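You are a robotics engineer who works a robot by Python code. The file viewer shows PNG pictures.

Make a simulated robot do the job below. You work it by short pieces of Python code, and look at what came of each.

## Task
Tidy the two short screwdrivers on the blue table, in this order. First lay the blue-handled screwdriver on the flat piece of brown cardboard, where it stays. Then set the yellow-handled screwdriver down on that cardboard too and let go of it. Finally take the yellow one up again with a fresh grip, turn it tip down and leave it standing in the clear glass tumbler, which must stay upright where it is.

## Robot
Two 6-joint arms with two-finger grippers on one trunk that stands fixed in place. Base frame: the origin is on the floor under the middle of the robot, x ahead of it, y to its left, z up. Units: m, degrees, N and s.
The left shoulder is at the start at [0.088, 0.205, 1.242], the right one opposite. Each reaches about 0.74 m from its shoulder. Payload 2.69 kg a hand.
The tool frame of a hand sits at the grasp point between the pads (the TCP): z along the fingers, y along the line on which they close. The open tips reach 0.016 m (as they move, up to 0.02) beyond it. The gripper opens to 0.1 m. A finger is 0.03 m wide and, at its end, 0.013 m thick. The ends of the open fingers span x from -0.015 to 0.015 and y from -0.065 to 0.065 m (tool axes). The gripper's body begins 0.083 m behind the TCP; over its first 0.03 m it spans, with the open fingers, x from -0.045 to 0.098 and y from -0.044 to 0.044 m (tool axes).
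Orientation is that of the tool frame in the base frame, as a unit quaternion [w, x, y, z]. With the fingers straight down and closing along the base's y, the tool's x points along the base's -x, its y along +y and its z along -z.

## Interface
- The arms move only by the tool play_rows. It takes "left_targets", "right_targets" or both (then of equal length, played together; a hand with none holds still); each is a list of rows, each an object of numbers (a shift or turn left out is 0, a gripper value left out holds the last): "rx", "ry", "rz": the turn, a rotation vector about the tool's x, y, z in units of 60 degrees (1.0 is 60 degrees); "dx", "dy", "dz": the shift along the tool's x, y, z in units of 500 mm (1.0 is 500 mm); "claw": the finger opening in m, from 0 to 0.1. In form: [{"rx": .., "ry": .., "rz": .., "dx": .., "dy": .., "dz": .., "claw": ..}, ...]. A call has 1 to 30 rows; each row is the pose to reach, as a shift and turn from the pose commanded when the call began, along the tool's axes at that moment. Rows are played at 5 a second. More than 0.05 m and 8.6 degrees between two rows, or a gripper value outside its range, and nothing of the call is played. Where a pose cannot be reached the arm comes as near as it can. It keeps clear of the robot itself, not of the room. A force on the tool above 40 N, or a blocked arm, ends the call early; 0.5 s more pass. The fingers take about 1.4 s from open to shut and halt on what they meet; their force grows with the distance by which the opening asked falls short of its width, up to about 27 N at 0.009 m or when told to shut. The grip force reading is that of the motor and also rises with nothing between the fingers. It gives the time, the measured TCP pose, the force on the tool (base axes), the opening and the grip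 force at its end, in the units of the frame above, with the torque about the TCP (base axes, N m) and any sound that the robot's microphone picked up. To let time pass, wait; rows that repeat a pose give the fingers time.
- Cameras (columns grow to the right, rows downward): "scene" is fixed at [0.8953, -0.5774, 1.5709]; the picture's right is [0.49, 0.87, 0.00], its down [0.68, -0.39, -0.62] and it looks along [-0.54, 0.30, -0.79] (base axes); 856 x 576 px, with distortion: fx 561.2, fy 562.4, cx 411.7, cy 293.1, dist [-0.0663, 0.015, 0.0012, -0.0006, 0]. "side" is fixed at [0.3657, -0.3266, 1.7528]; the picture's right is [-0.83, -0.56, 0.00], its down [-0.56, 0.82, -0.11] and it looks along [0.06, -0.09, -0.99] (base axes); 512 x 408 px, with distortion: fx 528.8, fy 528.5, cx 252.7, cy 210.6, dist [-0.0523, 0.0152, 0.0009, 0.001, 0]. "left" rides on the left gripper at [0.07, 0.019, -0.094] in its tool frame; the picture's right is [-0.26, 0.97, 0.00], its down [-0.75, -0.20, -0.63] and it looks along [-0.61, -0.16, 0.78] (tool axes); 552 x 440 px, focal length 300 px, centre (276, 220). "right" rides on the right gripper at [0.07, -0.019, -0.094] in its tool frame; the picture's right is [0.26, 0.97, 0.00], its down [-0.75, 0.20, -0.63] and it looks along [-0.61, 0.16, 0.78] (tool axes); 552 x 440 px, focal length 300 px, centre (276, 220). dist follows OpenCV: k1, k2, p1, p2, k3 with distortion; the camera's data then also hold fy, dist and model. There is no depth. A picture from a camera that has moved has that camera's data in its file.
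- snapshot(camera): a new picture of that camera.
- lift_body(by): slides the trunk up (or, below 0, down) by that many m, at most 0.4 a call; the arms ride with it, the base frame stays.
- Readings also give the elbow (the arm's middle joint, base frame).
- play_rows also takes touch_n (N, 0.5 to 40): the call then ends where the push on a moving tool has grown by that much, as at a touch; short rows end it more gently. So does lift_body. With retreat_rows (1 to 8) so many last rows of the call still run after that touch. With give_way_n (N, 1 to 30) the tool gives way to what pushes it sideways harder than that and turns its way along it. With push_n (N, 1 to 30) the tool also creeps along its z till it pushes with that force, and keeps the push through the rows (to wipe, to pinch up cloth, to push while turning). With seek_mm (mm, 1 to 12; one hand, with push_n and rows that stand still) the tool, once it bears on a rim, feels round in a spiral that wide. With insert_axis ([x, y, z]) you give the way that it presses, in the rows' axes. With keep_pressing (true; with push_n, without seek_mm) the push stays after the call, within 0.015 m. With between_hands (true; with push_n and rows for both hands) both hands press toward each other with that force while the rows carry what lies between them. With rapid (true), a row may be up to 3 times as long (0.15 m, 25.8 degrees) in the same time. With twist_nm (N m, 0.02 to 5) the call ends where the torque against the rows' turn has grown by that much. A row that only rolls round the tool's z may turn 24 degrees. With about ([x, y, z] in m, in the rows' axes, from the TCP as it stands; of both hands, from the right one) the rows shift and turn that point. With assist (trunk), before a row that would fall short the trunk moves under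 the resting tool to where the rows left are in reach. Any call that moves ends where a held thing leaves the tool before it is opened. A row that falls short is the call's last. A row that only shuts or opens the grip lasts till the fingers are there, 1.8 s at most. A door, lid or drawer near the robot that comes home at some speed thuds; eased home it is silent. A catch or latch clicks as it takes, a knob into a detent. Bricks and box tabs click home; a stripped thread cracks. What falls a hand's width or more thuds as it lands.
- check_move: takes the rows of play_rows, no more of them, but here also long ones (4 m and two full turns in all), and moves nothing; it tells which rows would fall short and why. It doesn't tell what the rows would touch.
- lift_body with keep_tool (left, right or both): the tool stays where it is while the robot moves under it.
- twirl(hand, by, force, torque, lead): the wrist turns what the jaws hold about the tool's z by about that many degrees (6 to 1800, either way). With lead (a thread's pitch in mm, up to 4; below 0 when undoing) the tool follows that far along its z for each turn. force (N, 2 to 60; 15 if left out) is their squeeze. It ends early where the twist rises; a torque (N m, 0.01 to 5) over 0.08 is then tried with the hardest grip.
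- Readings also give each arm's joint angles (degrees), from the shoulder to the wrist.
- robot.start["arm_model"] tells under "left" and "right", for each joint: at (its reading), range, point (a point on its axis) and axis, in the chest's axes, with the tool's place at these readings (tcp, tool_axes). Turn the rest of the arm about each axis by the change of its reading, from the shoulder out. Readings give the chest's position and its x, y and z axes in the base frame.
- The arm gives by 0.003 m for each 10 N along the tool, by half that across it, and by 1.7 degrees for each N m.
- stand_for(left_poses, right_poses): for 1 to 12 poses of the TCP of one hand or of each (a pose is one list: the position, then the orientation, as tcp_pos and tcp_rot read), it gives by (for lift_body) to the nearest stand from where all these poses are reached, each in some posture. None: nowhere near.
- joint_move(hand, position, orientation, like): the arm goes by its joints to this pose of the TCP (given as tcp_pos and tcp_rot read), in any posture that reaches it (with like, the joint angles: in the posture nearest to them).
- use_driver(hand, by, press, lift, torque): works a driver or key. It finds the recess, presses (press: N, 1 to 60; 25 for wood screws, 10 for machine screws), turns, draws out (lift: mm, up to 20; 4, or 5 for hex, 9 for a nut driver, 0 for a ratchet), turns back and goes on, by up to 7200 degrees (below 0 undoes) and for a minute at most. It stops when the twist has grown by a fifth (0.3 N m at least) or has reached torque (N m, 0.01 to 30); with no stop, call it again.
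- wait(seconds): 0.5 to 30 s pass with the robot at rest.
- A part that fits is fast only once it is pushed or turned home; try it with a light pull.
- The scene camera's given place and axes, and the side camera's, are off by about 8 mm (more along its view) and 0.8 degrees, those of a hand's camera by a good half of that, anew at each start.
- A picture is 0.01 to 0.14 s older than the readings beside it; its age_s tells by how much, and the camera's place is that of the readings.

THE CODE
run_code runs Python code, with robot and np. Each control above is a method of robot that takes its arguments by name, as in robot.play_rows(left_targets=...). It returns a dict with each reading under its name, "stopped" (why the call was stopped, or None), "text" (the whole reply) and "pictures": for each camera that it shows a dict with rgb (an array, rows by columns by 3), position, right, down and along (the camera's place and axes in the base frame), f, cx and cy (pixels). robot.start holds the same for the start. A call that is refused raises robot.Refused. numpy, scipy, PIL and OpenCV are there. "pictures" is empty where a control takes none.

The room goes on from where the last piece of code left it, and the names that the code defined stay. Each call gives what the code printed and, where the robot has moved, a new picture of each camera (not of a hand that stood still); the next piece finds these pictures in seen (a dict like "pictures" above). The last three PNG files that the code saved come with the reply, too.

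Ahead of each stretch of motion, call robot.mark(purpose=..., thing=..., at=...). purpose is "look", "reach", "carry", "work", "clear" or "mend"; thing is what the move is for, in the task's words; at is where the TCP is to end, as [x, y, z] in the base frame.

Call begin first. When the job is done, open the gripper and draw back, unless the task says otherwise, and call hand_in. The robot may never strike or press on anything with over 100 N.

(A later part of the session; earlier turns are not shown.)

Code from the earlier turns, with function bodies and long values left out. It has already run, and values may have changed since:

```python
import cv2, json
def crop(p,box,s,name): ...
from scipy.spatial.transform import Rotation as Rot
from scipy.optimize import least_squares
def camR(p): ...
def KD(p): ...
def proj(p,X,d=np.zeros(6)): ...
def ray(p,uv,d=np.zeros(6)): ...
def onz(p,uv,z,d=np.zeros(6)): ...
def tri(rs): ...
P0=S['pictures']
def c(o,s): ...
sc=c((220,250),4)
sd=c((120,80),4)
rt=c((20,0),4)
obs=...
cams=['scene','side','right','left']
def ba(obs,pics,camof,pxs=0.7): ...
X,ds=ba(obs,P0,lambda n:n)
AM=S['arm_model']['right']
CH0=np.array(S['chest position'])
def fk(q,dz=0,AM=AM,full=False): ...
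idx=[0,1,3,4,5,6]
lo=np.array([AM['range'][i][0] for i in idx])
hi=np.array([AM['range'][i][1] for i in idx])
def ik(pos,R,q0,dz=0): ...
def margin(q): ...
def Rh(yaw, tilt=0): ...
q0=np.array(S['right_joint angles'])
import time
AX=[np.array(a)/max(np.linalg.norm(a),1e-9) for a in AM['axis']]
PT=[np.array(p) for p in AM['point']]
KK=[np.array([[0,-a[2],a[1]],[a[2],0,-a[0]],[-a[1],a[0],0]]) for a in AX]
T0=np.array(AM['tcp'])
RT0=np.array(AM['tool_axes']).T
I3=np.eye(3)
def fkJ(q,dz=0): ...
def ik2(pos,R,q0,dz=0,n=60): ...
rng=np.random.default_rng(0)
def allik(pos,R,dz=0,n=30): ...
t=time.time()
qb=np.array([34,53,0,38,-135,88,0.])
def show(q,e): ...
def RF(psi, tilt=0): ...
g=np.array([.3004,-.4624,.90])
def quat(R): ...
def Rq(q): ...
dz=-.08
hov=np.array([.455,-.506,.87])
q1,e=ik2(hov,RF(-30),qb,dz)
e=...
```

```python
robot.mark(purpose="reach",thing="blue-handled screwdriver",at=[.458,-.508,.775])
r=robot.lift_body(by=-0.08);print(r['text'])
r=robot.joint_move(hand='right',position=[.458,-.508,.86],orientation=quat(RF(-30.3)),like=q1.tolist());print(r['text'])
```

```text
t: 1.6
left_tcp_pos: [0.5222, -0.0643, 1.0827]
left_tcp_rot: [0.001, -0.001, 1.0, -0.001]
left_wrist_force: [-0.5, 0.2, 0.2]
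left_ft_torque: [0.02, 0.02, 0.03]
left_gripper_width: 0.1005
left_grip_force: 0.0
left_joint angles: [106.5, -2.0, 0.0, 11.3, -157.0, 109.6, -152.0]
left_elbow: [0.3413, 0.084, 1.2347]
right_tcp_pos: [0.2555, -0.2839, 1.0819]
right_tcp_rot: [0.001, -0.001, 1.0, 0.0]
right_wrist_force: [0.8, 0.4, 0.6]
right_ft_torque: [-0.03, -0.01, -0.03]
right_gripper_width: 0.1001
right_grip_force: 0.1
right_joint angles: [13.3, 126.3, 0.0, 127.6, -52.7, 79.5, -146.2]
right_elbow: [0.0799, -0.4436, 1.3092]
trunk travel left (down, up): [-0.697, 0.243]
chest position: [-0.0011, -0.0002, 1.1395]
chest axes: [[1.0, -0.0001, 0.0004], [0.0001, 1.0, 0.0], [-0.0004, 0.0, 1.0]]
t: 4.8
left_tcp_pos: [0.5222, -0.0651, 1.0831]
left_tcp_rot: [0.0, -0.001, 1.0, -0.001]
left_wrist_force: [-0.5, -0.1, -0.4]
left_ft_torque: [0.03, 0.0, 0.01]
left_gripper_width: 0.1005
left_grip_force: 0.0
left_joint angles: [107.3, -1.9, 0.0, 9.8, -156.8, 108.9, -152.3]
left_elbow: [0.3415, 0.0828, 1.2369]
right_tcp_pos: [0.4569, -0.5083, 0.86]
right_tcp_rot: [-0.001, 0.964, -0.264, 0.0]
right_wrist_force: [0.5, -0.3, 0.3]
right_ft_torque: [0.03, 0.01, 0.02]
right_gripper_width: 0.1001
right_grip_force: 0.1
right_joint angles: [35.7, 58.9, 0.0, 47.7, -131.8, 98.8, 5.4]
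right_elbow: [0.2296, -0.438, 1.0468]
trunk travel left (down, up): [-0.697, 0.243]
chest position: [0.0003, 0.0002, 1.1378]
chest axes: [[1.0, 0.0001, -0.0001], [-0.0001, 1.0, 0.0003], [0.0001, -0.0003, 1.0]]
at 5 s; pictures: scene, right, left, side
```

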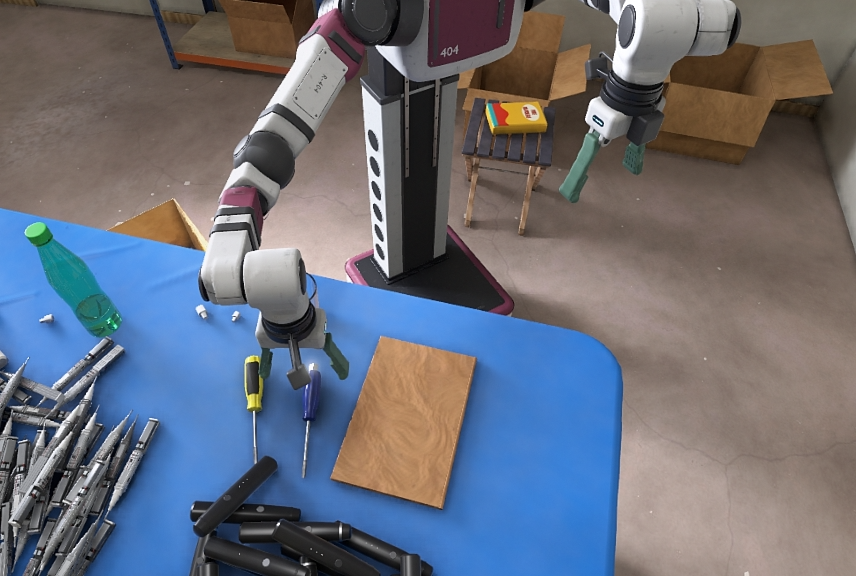

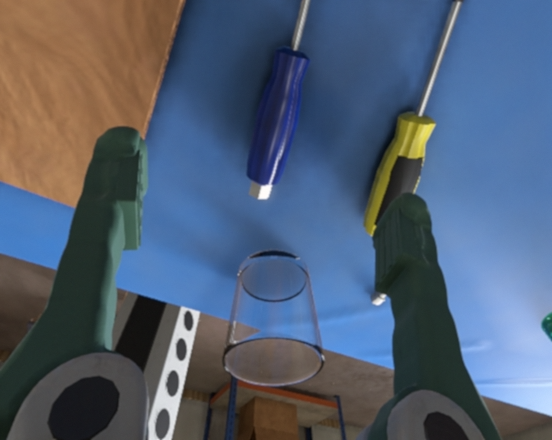

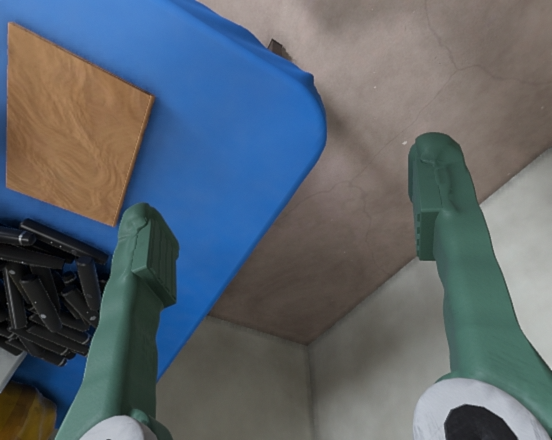

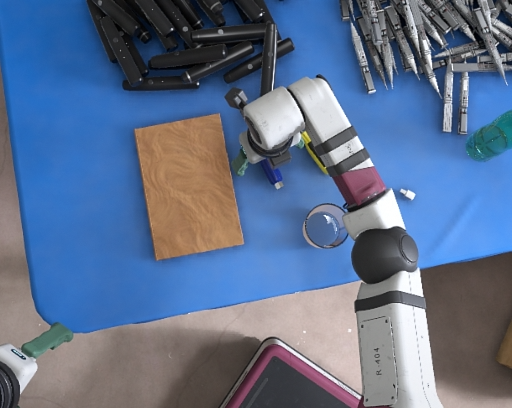

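```python
P1=dict(seen); last=r
crop(P1['right'],(220,0,480,260),4,'a.png')
crop(P1['right'],(200,230,360,400),6,'b.png')
for k in X: print(k,proj(P1['right'],X[k],ds['right']).round(1),proj(P1['left'],X[k],ds['left']).round(1))
crop(P1['left'],(0,0,200,240),4,'c.png')
```

```text
A [[116.8 223.5]] [[ 9.  23.3]]
B [[-145.7  128. ]] [[154.   96.8]]
C [[ -557.2 -1044.2]] [[114.5 226. ]]
D [[ 252.9 -263.6]] [[  6.9 187.5]]
btip [[ 356.6 -203.1]] [[-19.8 179.7]]
bneck [[293.9  51. ]] [[-45.4 130.1]]
bend [[255.1 199.7]] [[-84.4  61.8]]
ytip [[484.6 -71.6]] [[-75.9 157.4]]
yneck [[421.6 116.2]] [[-124.8  104.6]]
yend [[379.5 238.3]] [[-196.3   18.3]]
rim [[273.8 364.6]] [[-280.1  -77.9]]
at 5 s; pictures: a.png, b.png, c.png
```

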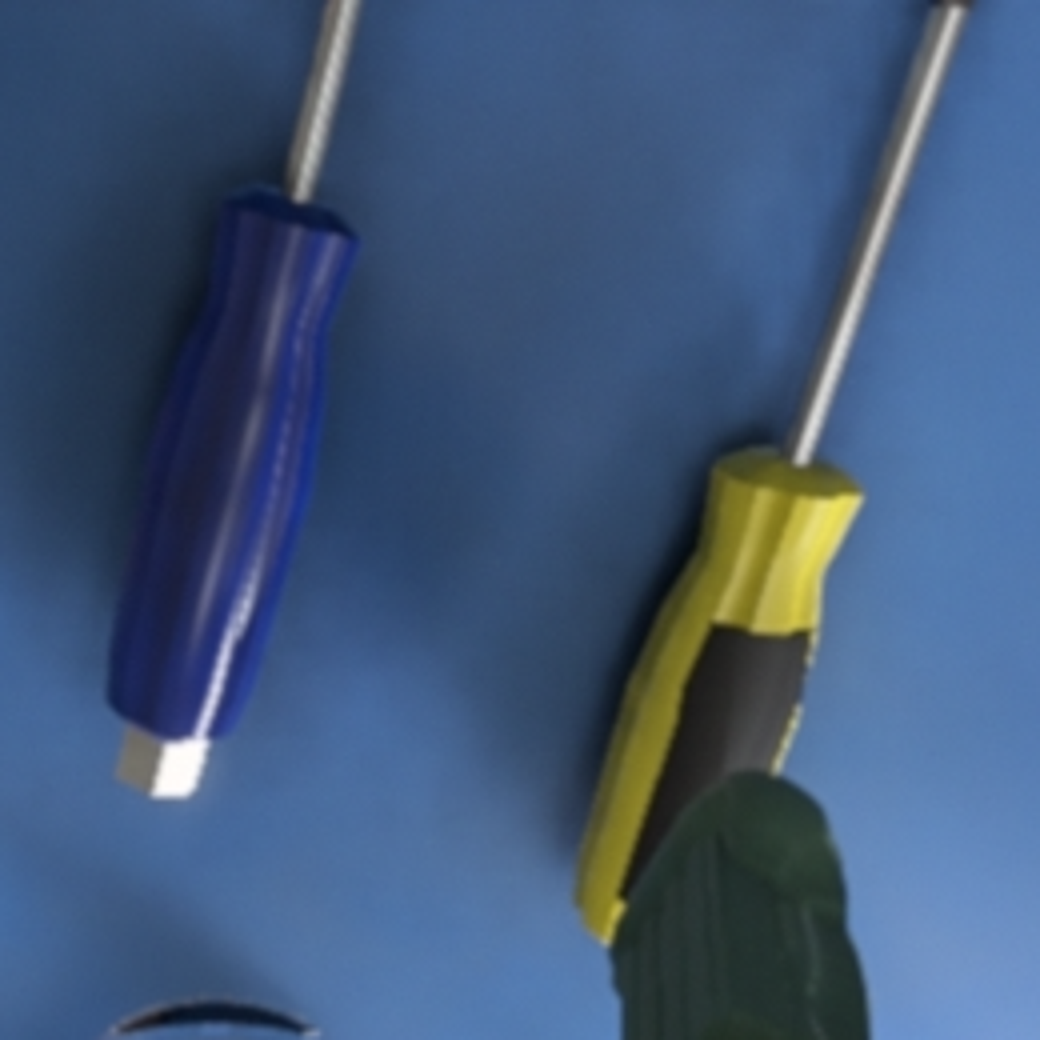

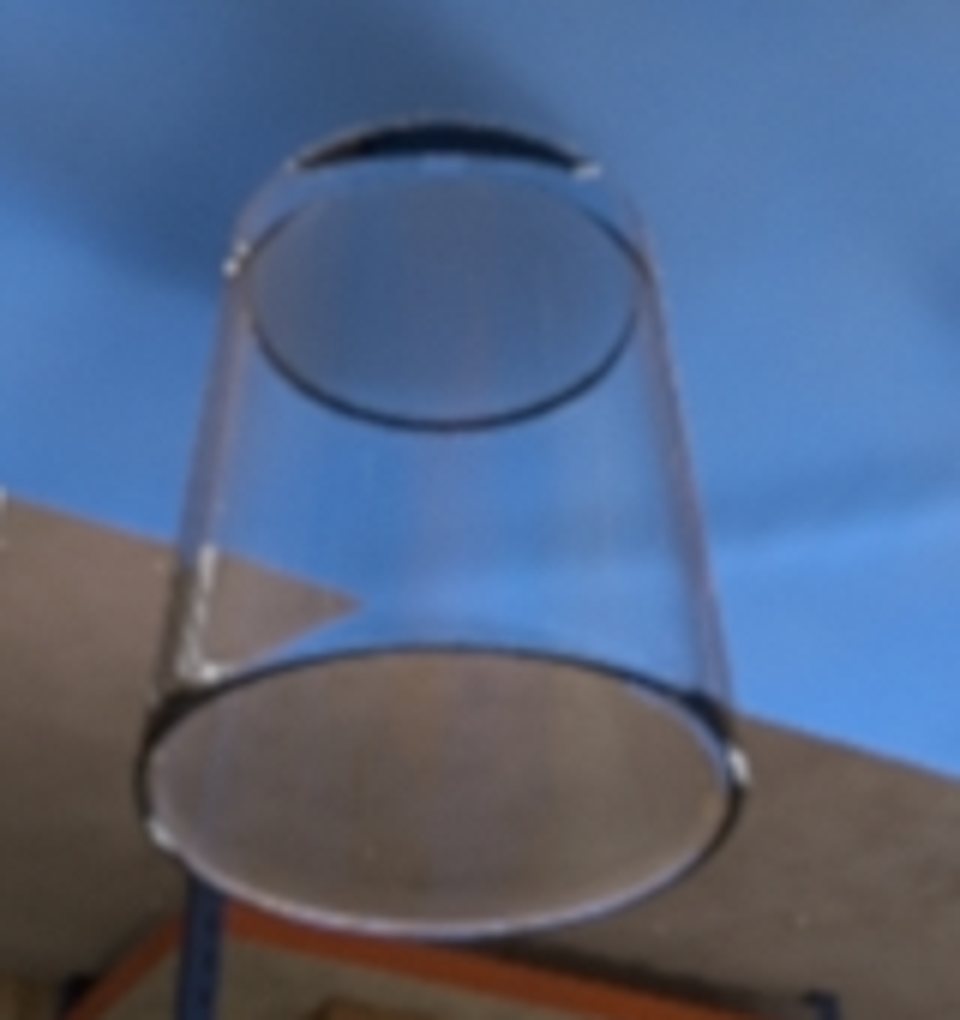

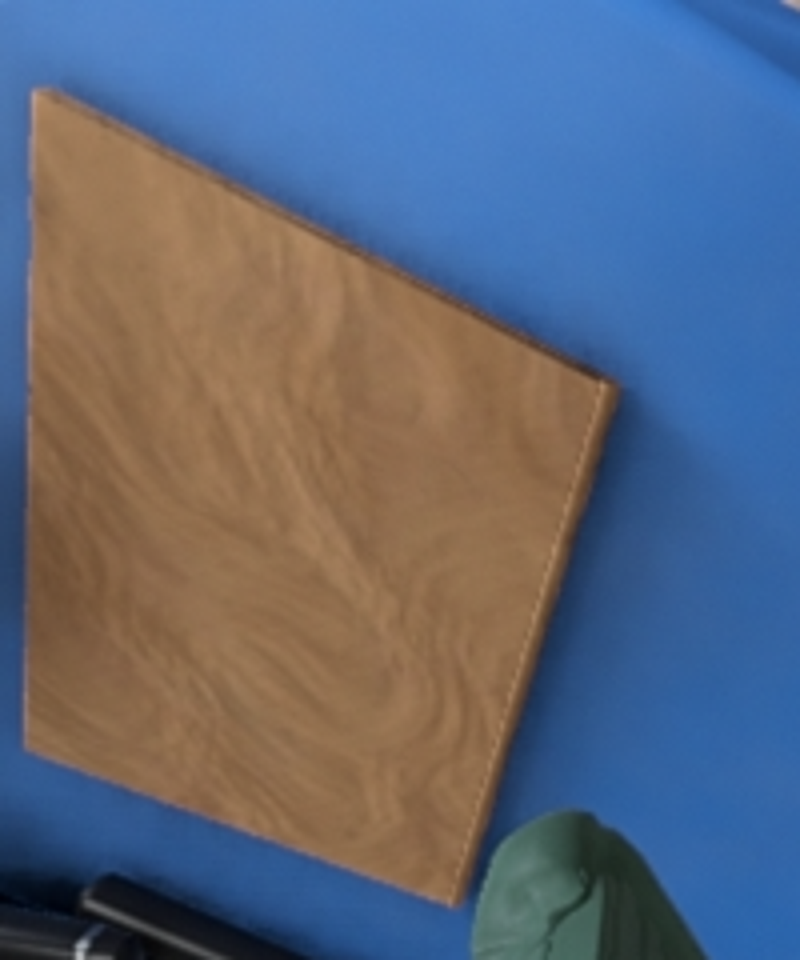

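```python
pics=dict(P0);pics['right1']=P1['right'];pics['left1']=P1['left']
camof=lambda n:n.rstrip('0123456789')
r1=c((220,0),4);g1=c((200,230),6);l1=c((0,0),4)
obs['bneck']['right1']=r1(297,202);obs['yneck']['right1']=r1(797,463)
obs['bend']={'scene':sc(373,466),'side':sd(640,431),'right':rt(441,462),'right1':r1(160,775)}
obs['A']['left1']=l1(35,90);obs['B']['left1']=l1(606,385);obs['C']['left1']=l1(452,906);obs['D']['left1']=l1(25,745)
obs.pop('rim')
circ={'rim':{'scene':[sc(*u) for u in [(197,165),(205,128),(245,93),(305,81),(355,97),(383,135),(378,180),(340,212),(280,228),(225,216)]],
 'side':[sd(*u) for u in [(742,583),(765,522),(828,495),(890,518),(919,585),(895,645),(835,671),(770,648)]],
 'right':[rt(*u) for u in [(269,150),(292,75),(360,45),(440,72),(505,140),(538,235),(515,305),(445,334),(365,308),(295,235)]],
 'right1':[g1(*u) for u in [(143,775),(200,703),(310,664),(440,650),(590,665),(700,712),(741,795),(690,872),(580,918),(450,933),(310,917),(200,875)]]},
 'floor':{'right1':[g1(*u) for u in [(250,300),(280,365),(350,412),(440,428),(530,414),(600,370),(638,300),(610,235),(285,220)]],
 'right':[rt(*u) for u in [(399,110),(408,165),(440,217),(480,245),(525,256),(410,70)]],
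 'scene':[sc(*u) for u in [(248,258),(275,222),(315,208),(360,215)]]}}
def ba2(obs,circ,pxs=.8):
    keys=list(obs);ck=list(circ)
    X0={k:tri([ray(pics[cn],uv) for cn,uv in o.items()]) for k,o in obs.items()}
    n0=24+3*len(keys);th=np.linspace(0,2*np.pi,181)
    def cres(C,cn,uvs,d):
        P=proj(pics[cn],np.c_[C[0]+C[3]*np.cos(th),C[1]+C[3]*np.sin(th),C[2]+0*th],d);out=[]
        M=(P[1:]+P[:-1])/2
        for uv in uvs:
            j=np.argmin(((M-uv)**2).sum(1));t=P[j+1]-P[j];w=uv-P[j]
            out.append((t[0]*w[1]-t[1]*w[0])/np.linalg.norm(t))
        return np.array(out)
    def f(x):
        ds={cn:x[6*i:6*i+6] for i,cn in enumerate(cams)};r=[]
        Xs={k:x[24+3*i:27+3*i] for i,k in enumerate(keys)}
        for k in keys:
            for cn,uv in obs[k].items(): r+=list((proj(pics[cn],Xs[k],ds[camof(cn)])[0]-uv)/pxs)
        for i,k in enumerate(ck):
            for cn,uvs in circ[k].items(): r+=list(cres(x[n0+4*i:n0+4*i+4],cn,np.array(uvs),ds[camof(cn)])/pxs/1.5)
        zs=np.array([Xs[k][2] for k in 'ABCD']);r+=list((zs-zs.mean())/.0005)
        for cn in cams:
            s=1 if cn in('scene','side') else .55
            r+=list(ds[cn][:3]/(0.005*s))+list(ds[cn][3:]/(np.radians(.5)*s))
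        return np.array(r)
    x=np.concatenate([np.zeros(24)]+[X0[k] for k in keys]+[[.3,-.462,.844,.039],[.3,-.462,.765,.031]])
    res=least_squares(f,x,x_scale=0.01,loss='soft_l1',max_nfev=40)
    sdv=np.sqrt(np.diag(np.linalg.inv(res.jac.T@res.jac)))
    X={k:res.x[24+3*i:27+3*i] for i,k in enumerate(keys)};ds={cn:res.x[6*i:6*i+6] for i,cn in enumerate(cams)}
    for i,k in enumerate(keys): print(k,X[k].round(4),sdv[24+3*i:27+3*i].round(4),{cn:(proj(pics[cn],X[k],ds[camof(cn)])[0]-uv).round(1).tolist() for cn,uv in obs[k].items()})
    C={k:res.x[n0+4*i:n0+4*i+4] for i,k in enumerate(ck)}
    for k in C: print(k,C[k].round(4),{cn:np.abs(cres(C[k],cn,np.array(u),ds[camof(cn)])).max().round(1) for cn,u in circ[k].items()})
    for cn in cams: print(cn,(ds[cn][:3]*1000).round(1),np.degrees(ds[cn][3:]).round(2))
    return X,ds,C
X,ds,C=ba2(obs,circ)
p=P1['right'];d=ds['right']
for nm,a,b,z in [('blue w',(132,540),(295,570),X['bneck'][2]+.002),('blue neck',(224,205),(358,240),X['bneck'][2]),('blue endw',(108,690),(242,715),X['bneck'][2]+.003),('yel w',(625,690),(797,725),X['yneck'][2]+.002),('yel neck',(712,465),(862,495),X['yneck'][2])]:
    A_=onz(p,r1(*a),z,d);B_=onz(p,r1(*b),z,d);print(nm,np.linalg.norm(A_-B_).round(4),((A_+B_)/2).round(4))
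print(onz(p,r1(344,0),X['bneck'][2],d),onz(p,r1(948,8),X['yneck'][2],d))
```

```text
A [ 0.4066 -0.3563  0.7604] [0.0012 0.0011 0.0035] {'scene': [0.3, -0.2], 'side': [0.2, 0.1], 'right': [-0.5, 0.5], 'left': [-0.1, -0.8], 'left1': [0.1, 0.3]}
B [ 0.5239 -0.2366  0.7604] [0.0013 0.0013 0.0035] {'scene': [-0.1, -0.1], 'side': [-0.1, 0.3], 'right': [0.1, -0.4], 'left': [-2.4, 0.0], 'left1': [0.9, 0.4]}
C [ 0.7078 -0.4171  0.7605] [0.0016 0.0016 0.0035] {'scene': [-0.2, 0.0], 'side': [-0.3, -0.1], 'right': [0.1, 0.0], 'left': [-1.0, -0.1], 'left1': [0.8, -0.1]}
D [ 0.5898 -0.5366  0.7605] [0.0014 0.0016 0.0035] {'scene': [-0.3, 0.2], 'side': [0.1, 0.3], 'left': [-0.2, -0.6], 'left1': [0.6, 0.5]}
btip [ 0.5687 -0.5711  0.7575] [0.0014 0.0016 0.0042] {'scene': [0.0, 0.1], 'side': [-0.2, -0.0], 'left': [-0.2, -0.2]}
bneck [ 0.4922 -0.528   0.7653] [0.0012 0.0011 0.0048] {'scene': [0.0, 0.4], 'side': [-0.1, -0.4], 'right1': [-0.1, 0.2]}
bend [ 0.4119 -0.4826  0.774 ] [0.0018 0.0011 0.0041] {'scene': [0.4, -0.7], 'side': [0.0, -1.0], 'right': [-1.1, -2.6], 'right1': [-0.5, -0.3]}
ytip [ 0.515  -0.6275  0.7528] [0.0024 0.0027 0.0057] {'side': [-0.0, 0.0], 'right': [-0.0, -0.0]}
yneck [ 0.4362 -0.5953  0.767 ] [0.0013 0.0015 0.0036] {'scene': [0.4, 0.0], 'side': [-0.3, 0.1], 'right': [-0.0, -0.2], 'right1': [0.2, 0.0]}
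yend [ 0.345  -0.5635  0.7735] [0.0015 0.0016 0.0038] {'scene': [-0.7, 0.0], 'side': [0.9, 0.1], 'right': [0.5, 0.6]}
rim [ 0.3021 -0.4622  0.8445  0.0386] {'scene': np.float64(1.1), 'side': np.float64(0.3), 'right': np.float64(0.6), 'right1': np.float64(0.6)}
floor [ 0.3016 -0.4623  0.7629  0.0323] {'right1': np.float64(1.1), 'right': np.float64(1.2), 'scene': np.float64(0.7)}
scene [-0.2  1.2 -0.1] [ 0.22 -0.27  0.04]
side [ 0.2  0.3 -4.7] [0.01 0.04 0.67]
right [0.1 1.9 1.2] [ 0.17 -0.19 -0.07]
left [ 0.  -0.3  1.1] [-0.62  0.11  0.01]
blue w 0.0273 [ 0.4464 -0.503   0.7673]
blue neck 0.0195 [ 0.4899 -0.5268  0.7653]
blue endw 0.0243 [ 0.422  -0.4889  0.7683]
yel w 0.0334 [ 0.3955 -0.5808  0.769 ]
yel neck 0.0257 [ 0.4338 -0.5939  0.767 ]
[ 0.51266737 -0.53910717  0.76529378] [ 0.49143497 -0.6124322   0.76704195]
at 5 s; pictures: none, as the robot has not moved
```

```python
from scipy.spatial.transform import Slerp
def pose(r): return np.array(r['right_tcp_pos'],float),Rq(r['right_tcp_rot'])
def mkrows(p0,R0,poses,claws=None):
    rows=[]
    for i,(p,R) in enumerate(poses):
        d=R0.T@(np.array(p)-p0)/.5;rv=np.degrees(Rot.from_matrix(R0.T@R).as_rotvec())/60
        row=dict(dx=float(d[0]),dy=float(d[1]),dz=float(d[2]),rx=float(rv[0]),ry=float(rv[1]),rz=float(rv[2]))
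        if claws is not None and claws[i] is not None: row['claw']=float(claws[i])
        rows.append(row)
    return rows
def ease(s): s=np.clip(s,0,1);return s*s*(3-2*s)
def bez(P,s):
    P=[np.array(p,float) for p in P]
    while len(P)>1:P=[a+(b-a)*s for a,b in zip(P,P[1:])]
    return P[0]
def slerp(Ra,Rb,s): return Ra@Rot.from_rotvec(Rot.from_matrix(Ra.T@Rb).as_rotvec()*s).as_matrix()
def steps(p0,R0,poses):
    a=[(p0,R0)]+poses
    return round(max(np.linalg.norm(u[0]-v[0]) for u,v in zip(a,a[1:])),4),round(max(np.degrees(Rot.from_matrix(u[1].T@v[1]).magnitude()) for u,v in zip(a,a[1:])),2)
def brief(r):
    print('\n'.join(l for l in r['text'].split('\n') if not l.startswith(('left_','chest axes','trunk'))));print('stopped',r['stopped'])
p0,R0=pose(last)
pb=np.array([.452,-.5057,.778]);Rb=RF(-29.5)
n=7
poses=[(bez([p0,[*pb[:2],.82],pb],ease(i/n)),slerp(R0,Rb,ease(i/n*1.5))) for i in range(1,n+1)]
claws=[max(.055,.1-.012*i) for i in range(1,n+1)]
robot.mark(purpose="reach",thing="blue-handled screwdriver",at=pb.tolist())
last=robot.play_rows(right_targets=mkrows(p0,R0,poses,claws));brief(last)
f=np.array(last['right_wrist_force'])
if last['stopped'] is None and np.linalg.norm(f)<3:
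    last=robot.play_rows(right_targets=[{'claw':.015}]);brief(last)
```

```text
t: 6.5
right_tcp_pos: [0.4524, -0.5048, 0.7781]
right_tcp_rot: [-0.001, 0.967, -0.253, -0.001]
right_wrist_force: [-0.3, -0.2, -0.2]
right_ft_torque: [-0.04, 0.0, -0.01]
right_gripper_width: 0.055
right_grip_force: 0.0
right_joint angles: [32.6, 52.4, 0.0, 39.0, -135.1, 87.0, 0.2]
right_elbow: [0.2302, -0.4228, 1.0119]
right joints allow a turn about the tool's z of: [170.0, -170.0]
chest position: [0.0004, 0.0002, 1.1378]
stopped None
t: 7.7
right_tcp_pos: [0.4525, -0.505, 0.7777]
right_tcp_rot: [-0.001, 0.967, -0.254, -0.001]
right_wrist_force: [0.5, -0.6, -0.3]
right_mean force: [0.04, -0.06, -0.04]
right_ft_torque: [-0.02, 0.0, 0.02]
right_gripper_width: 0.0264
right_grip_force: 27.3
right_joint angles: [32.7, 52.4, 0.0, 38.9, -135.1, 86.9, 0.2]
right_elbow: [0.2302, -0.4228, 1.0119]
right joints allow a turn about the tool's z of: [170.0, -170.0]
chest position: [0.0005, 0.0002, 1.1378]
stopped None
at 8 s; pictures: scene, right, side
```

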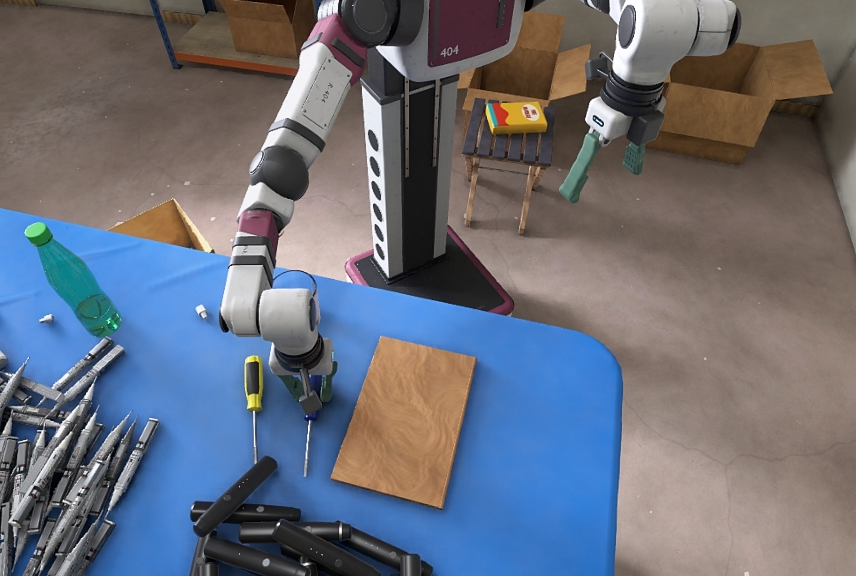

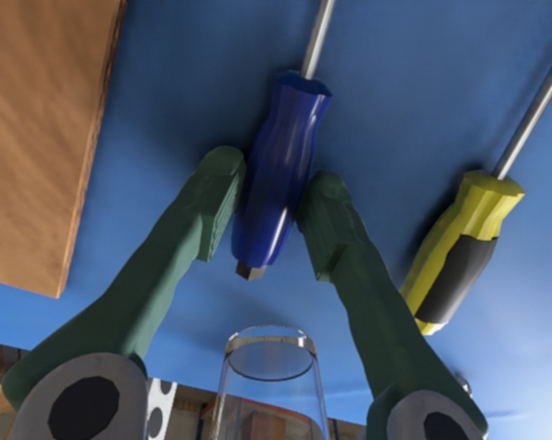

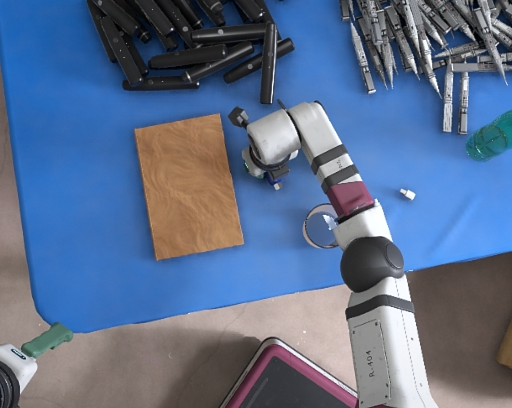

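```python
P2=dict(seen);pics['right2']=P2['right']
crop(P2['right'],(0,200,140,320),8,'a.png')
crop(P2['right'],(390,130,552,350),5,'b.png')
for k in ('A','yneck','yend','bneck','bend'): print(k,proj(P2['right'],X[k],ds['right']).round(1))
```

```text
A [[ 58.  297.2]]
yneck [[503.8 176.8]]
yend [[418.2 323.4]]
bneck [[315.8  75.8]]
bend [[254.  274.5]]
at 8 s; pictures: a.png, b.png
```

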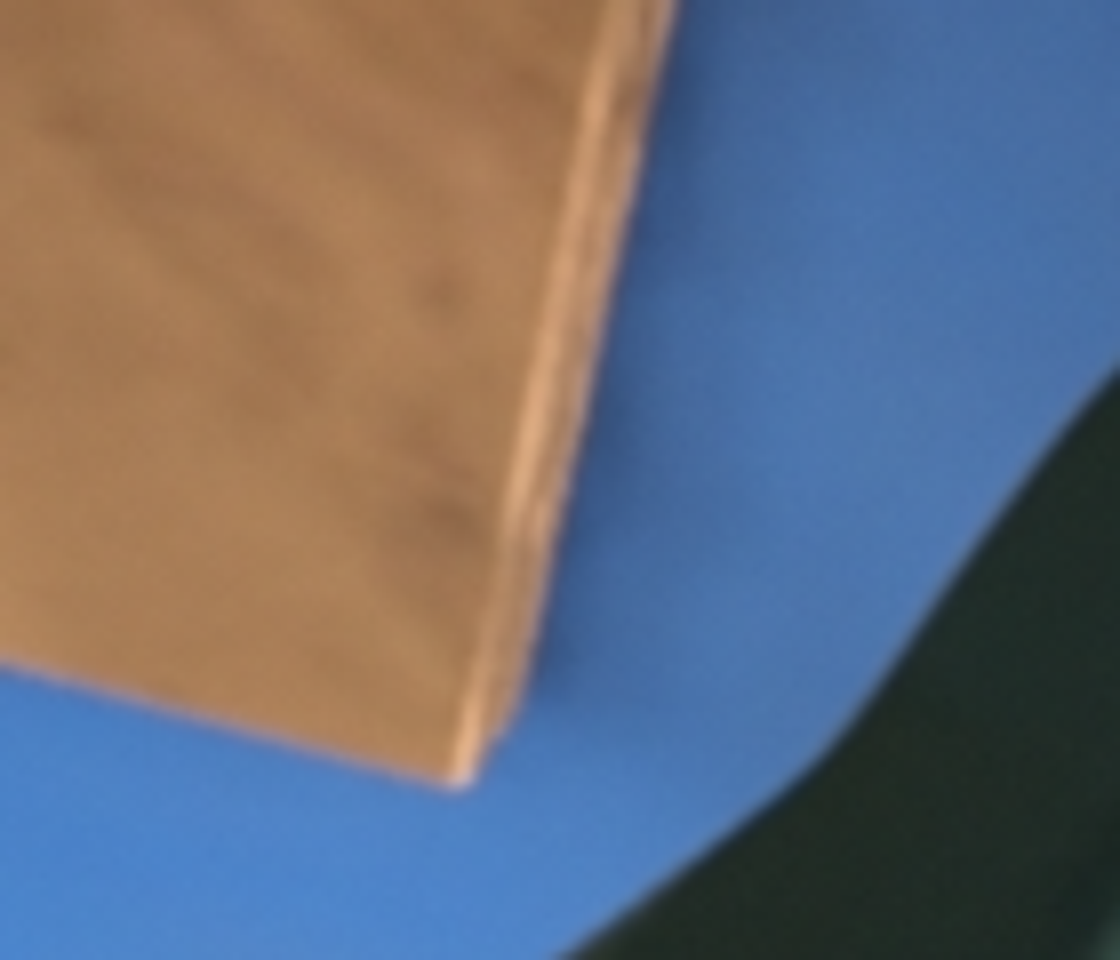

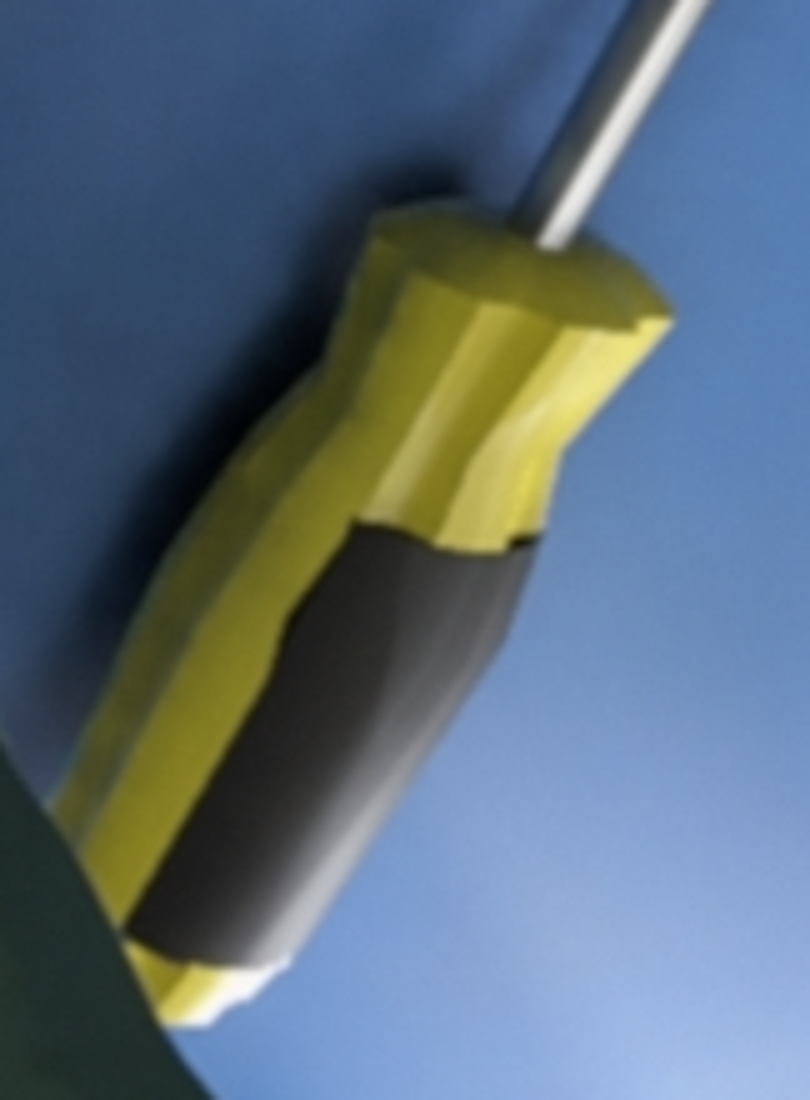

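```python
a2=c((0,200),8);b2=c((390,130),5)
obs['A']['right2']=a2(462,788);obs['yneck']['right2']=b2(540,240)
X,ds,C=ba2(obs,circ)
for t in (.004,.005,.006,.007,.008): print(t,proj(P2['right'],X['A']-[0,0,t],ds['right']).round(1),a2(522,715))
```

```text
A [ 0.4068 -0.356   0.7603] [0.001  0.001  0.0026] {'scene': [0.5, -0.3], 'side': [0.1, 0.1], 'right': [-0.4, 0.9], 'left': [-0.1, -0.8], 'left1': [0.1, 0.3], 'right2': [0.2, -0.0]}
B [ 0.5242 -0.2365  0.7603] [0.0013 0.0013 0.0027] {'scene': [-0.1, -0.2], 'side': [0.0, 0.3], 'right': [0.0, -0.2], 'left': [-2.5, -0.0], 'left1': [0.9, 0.4]}
C [ 0.7082 -0.4173  0.7603] [0.0016 0.0015 0.0027] {'scene': [-0.3, -0.0], 'side': [-0.3, -0.1], 'right': [0.2, 0.1], 'left': [-1.0, -0.0], 'left1': [0.8, -0.1]}
D [ 0.5901 -0.5368  0.7604] [0.0014 0.0014 0.0027] {'scene': [-0.3, 0.1], 'side': [0.0, 0.3], 'left': [-0.3, -0.6], 'left1': [0.6, 0.6]}
btip [ 0.5689 -0.5714  0.757 ] [0.0014 0.0015 0.0035] {'scene': [0.0, 0.1], 'side': [-0.3, -0.0], 'left': [-0.2, -0.2]}
bneck [ 0.4926 -0.5286  0.7645] [0.0013 0.001  0.0051] {'scene': [-0.1, 0.7], 'side': [-0.1, -0.6], 'right1': [-0.1, 0.3]}
bend [ 0.4118 -0.4829  0.7728] [0.0018 0.0011 0.0038] {'scene': [0.4, -0.5], 'side': [0.0, -1.0], 'right': [-1.1, -2.7], 'right1': [-0.5, -0.2]}
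ytip [ 0.515  -0.6279  0.7522] [0.0024 0.0027 0.0055] {'side': [-0.0, 0.0], 'right': [-0.0, -0.0]}
yneck [ 0.4354 -0.5956  0.7646] [0.0014 0.0014 0.0029] {'scene': [0.5, 0.1], 'side': [-0.2, 0.5], 'right': [0.5, -0.9], 'right1': [-1.6, 0.8], 'right2': [1.6, -0.4]}
yend [ 0.3447 -0.5638  0.7726] [0.0014 0.0015 0.0034] {'scene': [-0.7, 0.0], 'side': [0.9, 0.1], 'right': [0.5, 0.6]}
rim [ 0.3017 -0.4624  0.8439  0.0387] {'scene': np.float64(1.1), 'side': np.float64(0.3), 'right': np.float64(0.6), 'right1': np.float64(0.8)}
floor [ 0.3012 -0.4624  0.762   0.0325] {'right1': np.float64(1.0), 'right': np.float64(1.0), 'scene': np.float64(0.6)}
scene [-0.4  1.5 -1.1] [ 0.22 -0.28  0.06]
side [ 0.5  0.3 -6.1] [0.02 0.05 0.62]
right [0.6 0.8 0.8] [ 0.26 -0.15 -0.08]
left [ 0.2 -0.4  1.1] [-0.58  0.11 -0.  ]
0.004 [[ 61.  292.6]] (64.75, 288.875)
0.005 [[ 61.9 291.3]] (64.75, 288.875)
0.006 [[ 62.8 290. ]] (64.75, 288.875)
0.007 [[ 63.7 288.7]] (64.75, 288.875)
0.008 [[ 64.6 287.4]] (64.75, 288.875)
at 8 s; pictures: none, as the robot has not moved
```

```python
p0,R0=pose(last)
pt=np.array([.550,-.3316,.789]);Rt=RF(-42)
n=12
poses=[(bez([p0,p0+[0,0,.075],pt+[0,0,.06],pt],ease(i/n)),slerp(R0,Rt,ease((i/n-.2)/.65))) for i in range(1,n+1)]
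rows=mkrows(p0,R0,poses);print(steps(p0,R0,poses))
ck=robot.check_move(right_targets=rows);print(ck['text'])
robot.mark(purpose="carry",thing="blue-handled screwdriver",at=[.550,-.3316,.784])
last=robot.play_rows(right_targets=rows);brief(last)
if last['stopped'] is None:
    last=robot.play_rows(right_targets=[{'dz':k*.0018/.5} for k in range(1,5)],touch_n=1.5);brief(last)
```

```text
(np.float64(0.0364), np.float64(2.4))
every row is in reach
t: 10.4
right_tcp_pos: [0.5489, -0.3318, 0.7871]
right_tcp_rot: [0.003, 0.935, -0.355, 0.0]
right_wrist_force: [0.3, -0.9, -0.8]
right_ft_torque: [0.0, 0.03, -0.02]
right_gripper_width: 0.0264
right_grip_force: 27.1
right_joint angles: [47.9, 31.9, 0.0, 40.4, -153.6, 92.6, 30.8]
right_elbow: [0.3116, -0.3278, 1.0056]
right joints allow a turn about the tool's z of: [140.0, -200.0]
chest position: [0.0005, 0.0002, 1.1378]
stopped None
t: 11.6
right_tcp_pos: [0.5493, -0.3308, 0.7856]
right_tcp_rot: [0.003, 0.935, -0.355, 0.0]
right_wrist_force: [-0.9, 0.2, -1.1]
right_ft_torque: [-0.03, 0.01, -0.03]
right_gripper_width: 0.0264
right_grip_force: 26.9
right_joint angles: [48.1, 31.8, 0.0, 39.6, -153.7, 92.0, 30.6]
right_elbow: [0.3071, -0.3297, 1.0102]
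right joints allow a turn about the tool's z of: [140.0, -200.0]
chest position: [0.0002, 0.0004, 1.1378]
stopped in row 3 (right hand): the force on the tool changed by as much as was asked; the commanded pose now lies on the row's line, as far along as the tool got
stopped stopped in row 3 (right hand): the force on the tool changed by as much as was asked; the commanded pose now lies on the row's line, as far along as the tool got
at 12 s; pictures: scene, right, side
```

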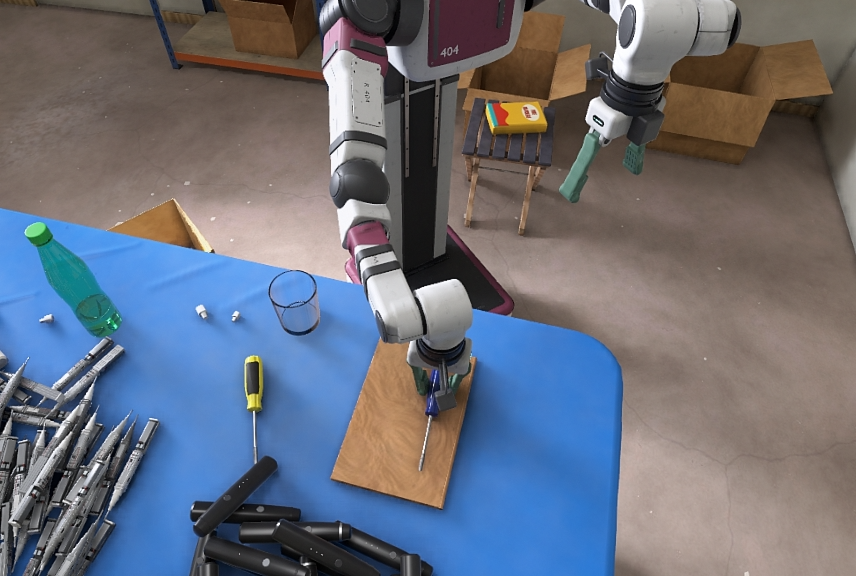

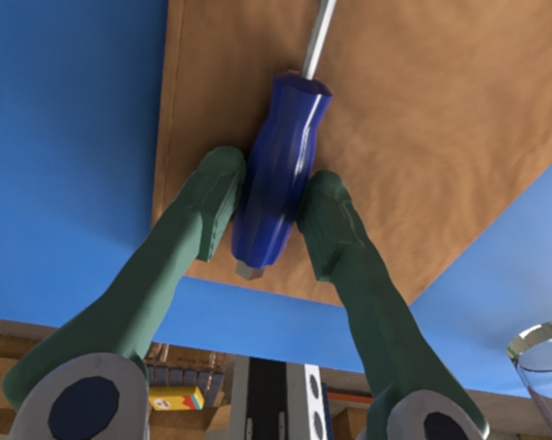

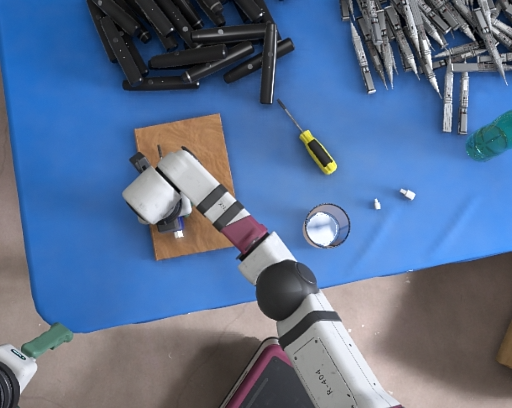

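```python
p0,R0=pose(last)
robot.mark(purpose="clear",thing="blue-handled screwdriver",at=p0.tolist())
last=robot.play_rows(right_targets=[{'claw':.058}]);brief(last)
p0,R0=pose(last)
py=np.array([.396,-.5812,.778]);Ry=RF(-20.4)
n=14
poses=[(bez([p0,p0+[0,0,.06],p0+[0,0,.08],py+[0,0,.09],py+[0,0,.05],py],ease(i/n)),slerp(R0,Ry,ease((i/n-.22)/.56))) for i in range(1,n+1)]
if steps(p0,R0,poses)[0]>.049:
    n=18
    poses=[(bez([p0,p0+[0,0,.06],p0+[0,0,.08],py+[0,0,.09],py+[0,0,.05],py],ease(i/n)),slerp(R0,Ry,ease((i/n-.22)/.56))) for i in range(1,n+1)]
rows=mkrows(p0,R0,poses);print(steps(p0,R0,poses));print(np.array([p for p,_ in poses]).round(3))
ck=robot.check_move(right_targets=rows);print(ck['text'])
if 'every row is in reach' in ck['text']:
    robot.mark(purpose="reach",thing="yellow-handled screwdriver",at=py.tolist())
    last=robot.play_rows(right_targets=rows);brief(last)
```

```text
t: 12.5
right_tcp_pos: [0.5495, -0.3309, 0.7854]
right_tcp_rot: [0.003, 0.935, -0.355, 0.0]
right_wrist_force: [-0.2, 0.2, 0.3]
right_mean force: [0.18, -0.09, 0.2]
right_ft_torque: [0.01, -0.05, 0.05]
right_gripper_width: 0.0584
right_grip_force: 0.0
right_joint angles: [48.1, 31.8, 0.0, 39.6, -153.7, 92.0, 30.6]
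right_elbow: [0.3071, -0.3297, 1.0102]
right joints allow a turn about the tool's z of: [140.0, -200.0]
chest position: [0.0004, 0.0003, 1.1378]
stopped None
(np.float64(0.045), np.float64(3.11))
[[ 0.549 -0.331  0.788]
 [ 0.549 -0.331  0.795]
 [ 0.549 -0.332  0.806]
 [ 0.547 -0.335  0.817]
 [ 0.542 -0.343  0.829]
 [ 0.532 -0.359  0.839]
 [ 0.517 -0.384  0.847]
 [ 0.496 -0.418  0.851]
 [ 0.473 -0.456  0.852]
 [ 0.449 -0.494  0.849]
 [ 0.429 -0.528  0.842]
 [ 0.413 -0.553  0.832]
 [ 0.404 -0.569  0.82 ]
 [ 0.399 -0.577  0.807]
 [ 0.397 -0.58   0.796]
 [ 0.396 -0.581  0.786]
 [ 0.396 -0.581  0.78 ]
 [ 0.396 -0.581  0.778]]
every row is in reach
t: 16.7
right_tcp_pos: [0.3955, -0.5824, 0.7784]
right_tcp_rot: [-0.001, 0.984, -0.177, 0.001]
right_wrist_force: [-0.4, 0.0, 0.2]
right_ft_torque: [0.01, -0.04, -0.02]
right_gripper_width: 0.0584
right_grip_force: 0.1
right_joint angles: [28.4, 60.3, 0.0, 28.4, -126.9, 81.6, -22.6]
right_elbow: [0.203, -0.4538, 1.0332]
right joints allow a turn about the tool's z of: [190.0, -150.0]
chest position: [0.0004, 0.0002, 1.1378]
stopped None
at 17 s; pictures: scene, right, side
```

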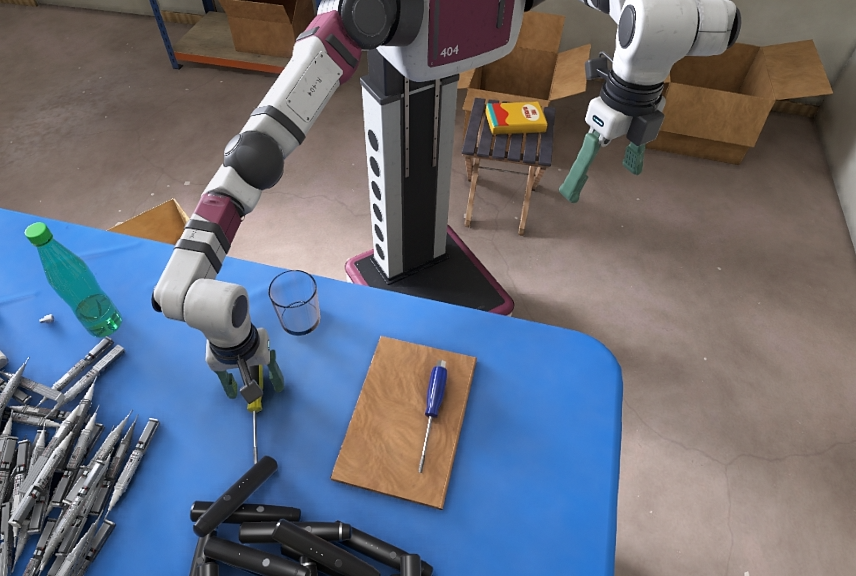

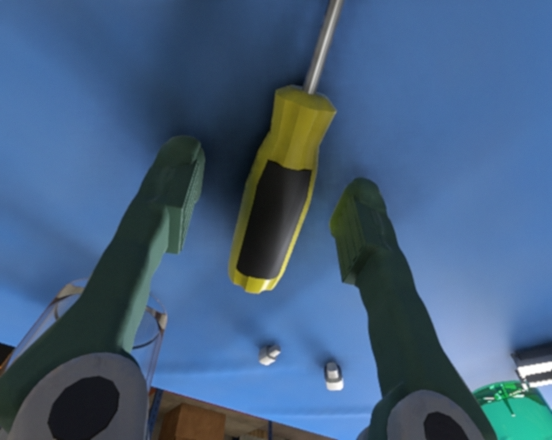

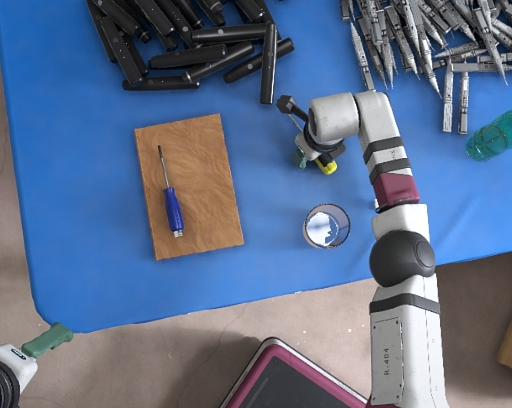

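```python
P3=dict(seen)
last=robot.play_rows(right_targets=[{'claw':.018}]);brief(last)
A=X['A'];u=X['D']-A;u/=np.linalg.norm(u);v=X['B']-A;v/=np.linalg.norm(v)
for uu in (.085,.10):
  for vv in (.042,):
    for psi in (-33,-37):
        p=A+uu*u+vv*v;p[2]=.784
        h=np.array([np.cos(np.radians(psi)),np.sin(np.radians(psi)),0])
        print(uu,vv,psi,p.round(4),[(t,show(*ik2(p-.015*h,RF(psi,t),qb,-.0814))) for t in (0,30,35,40)])
for nm,uv,z in [('btip',(159.5,145),.765),('bend',(179,236),.778)]:
    q=onz(P3['side'],uv,z,ds['side'])-A;print(nm,q@u,q@v)
```

```text
t: 17.8
right_tcp_pos: [0.3956, -0.5826, 0.7779]
right_tcp_rot: [-0.001, 0.984, -0.177, 0.001]
right_wrist_force: [-0.2, 0.4, -0.2]
right_mean force: [-0.17, -0.16, 0.18]
right_ft_torque: [0.05, -0.01, 0.05]
right_gripper_width: 0.0292
right_grip_force: 26.1
right_joint angles: [28.5, 60.2, 0.0, 28.0, -127.0, 81.5, -22.8]
right_elbow: [0.2055, -0.4483, 1.0338]
right joints allow a turn about the tool's z of: [190.0, -150.0]
chest position: [0.0005, 0.0001, 1.1378]
stopped None
0.085 0.042 -33 [ 0.4968 -0.3857  0.784 ] [(0, '[32, 41, 62, -143, 99, 24] e0 m16'), (30, '[14, 39, 95, -159, 84, 39] e0 m5'), (35, '[12, 38, 98, -163, 81, 40] e0 m1'), (40, '[9, 36, 101, -164, 78, 41] e22 m0')]
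0.085 0.042 -37 [ 0.4968 -0.3857  0.784 ] [(0, '[32, 40, 62, -143, 99, 28] e0 m16'), (30, '[15, 38, 95, -162, 86, 42] e0 m2'), (35, '[13, 36, 98, -164, 84, 43] e13 m0'), (40, '[10, 35, 102, -164, 81, 44] e39 m0')]
0.1 0.042 -33 [ 0.5075 -0.3963  0.784 ] [(0, '[35, 41, 56, -144, 97, 21] e0 m18'), (30, '[16, 40, 91, -158, 82, 37] e0 m6'), (35, '[14, 39, 94, -162, 79, 39] e0 m2'), (40, '[11, 37, 98, -164, 76, 41] e16 m0')]
0.1 0.042 -37 [ 0.5075 -0.3963  0.784 ] [(0, '[35, 41, 56, -144, 97, 25] e0 m18'), (30, '[17, 38, 91, -161, 84, 41] e0 m3'), (35, '[15, 37, 94, -164, 82, 42] e7 m0'), (40, '[12, 36, 98, -164, 79, 44] e33 m0')]
btip 0.21510379665413512 0.12367241859057702
bend 0.03435449102492097 0.1148380379362134
at 18 s; pictures: scene, right, side
```

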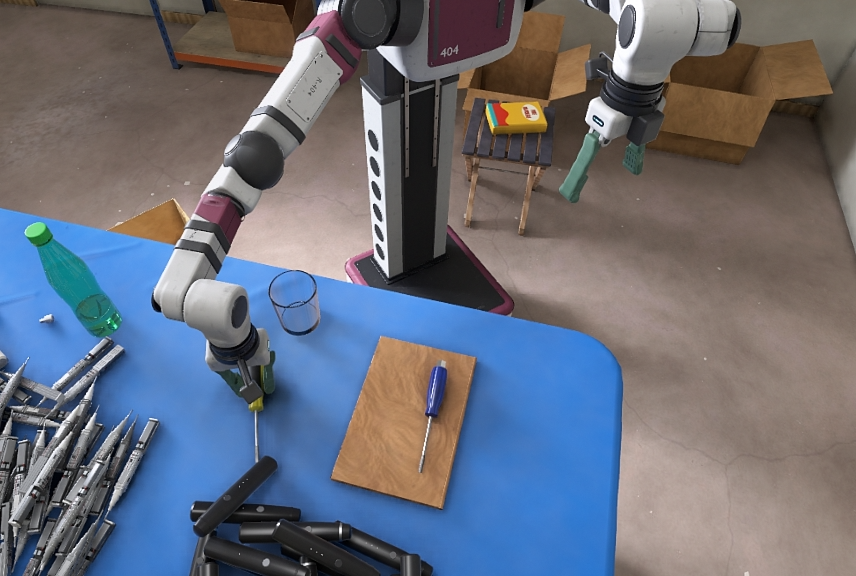

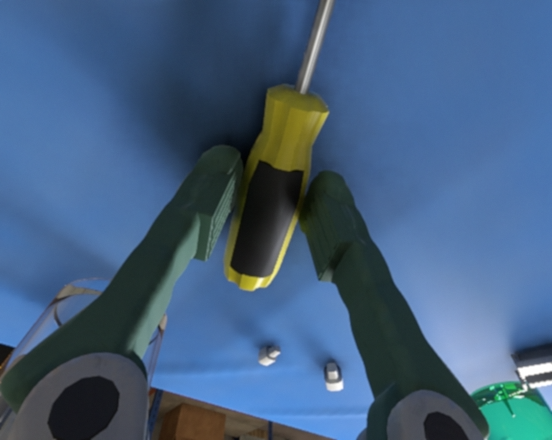

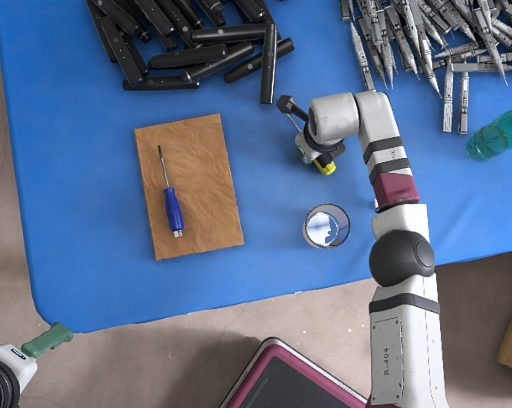

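```python
P4=dict(seen)
p0,R0=pose(last)
pt=np.array([.5075,-.3963,.790]);Rt=RF(-33)
n=13
poses=[(bez([p0,p0+[0,0,.06],p0+[0,0,.085],pt+[0,0,.06],pt+[0,0,.025],pt],ease(i/n)),slerp(R0,Rt,ease((i/n-.2)/.6))) for i in range(1,n+1)]
rows=mkrows(p0,R0,poses);print(steps(p0,R0,poses))
ck=robot.check_move(right_targets=rows);print(ck['text'])
robot.mark(purpose="carry",thing="yellow-handled screwdriver",at=[.5075,-.3963,.785])
last=robot.play_rows(right_targets=rows);brief(last)
if last['stopped'] is None:
    last=robot.play_rows(right_targets=[{'dz':k*.0018/.5} for k in range(1,5)],touch_n=1.5);brief(last)
```

```text
(np.float64(0.0466), np.float64(2.41))
every row is in reach
t: 20.1
right_tcp_pos: [0.4826, -0.4384, 0.8315]
right_tcp_rot: [-0.002, 0.966, -0.26, 0.002]
right_wrist_force: [0.0, 0.0, -0.3]
right_ft_torque: [0.04, -0.01, 0.02]
right_gripper_width: 0.0183
right_grip_force: 0.1
right_joint angles: [35.9, 49.6, 0.0, 55.4, -137.4, 100.2, 14.6]
right_elbow: [0.2475, -0.4115, 1.0163]
right joints allow a turn about the tool's z of: [150.0, -180.0]
chest position: [-0.0, -0.0002, 1.1378]
stopped in row 8 (right hand): the held thing left the tool; the commanded pose is now the measured one
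stopped stopped in row 8 (right hand): the held thing left the tool; the commanded pose is now the measured one
at 20 s; pictures: scene, right, side
```

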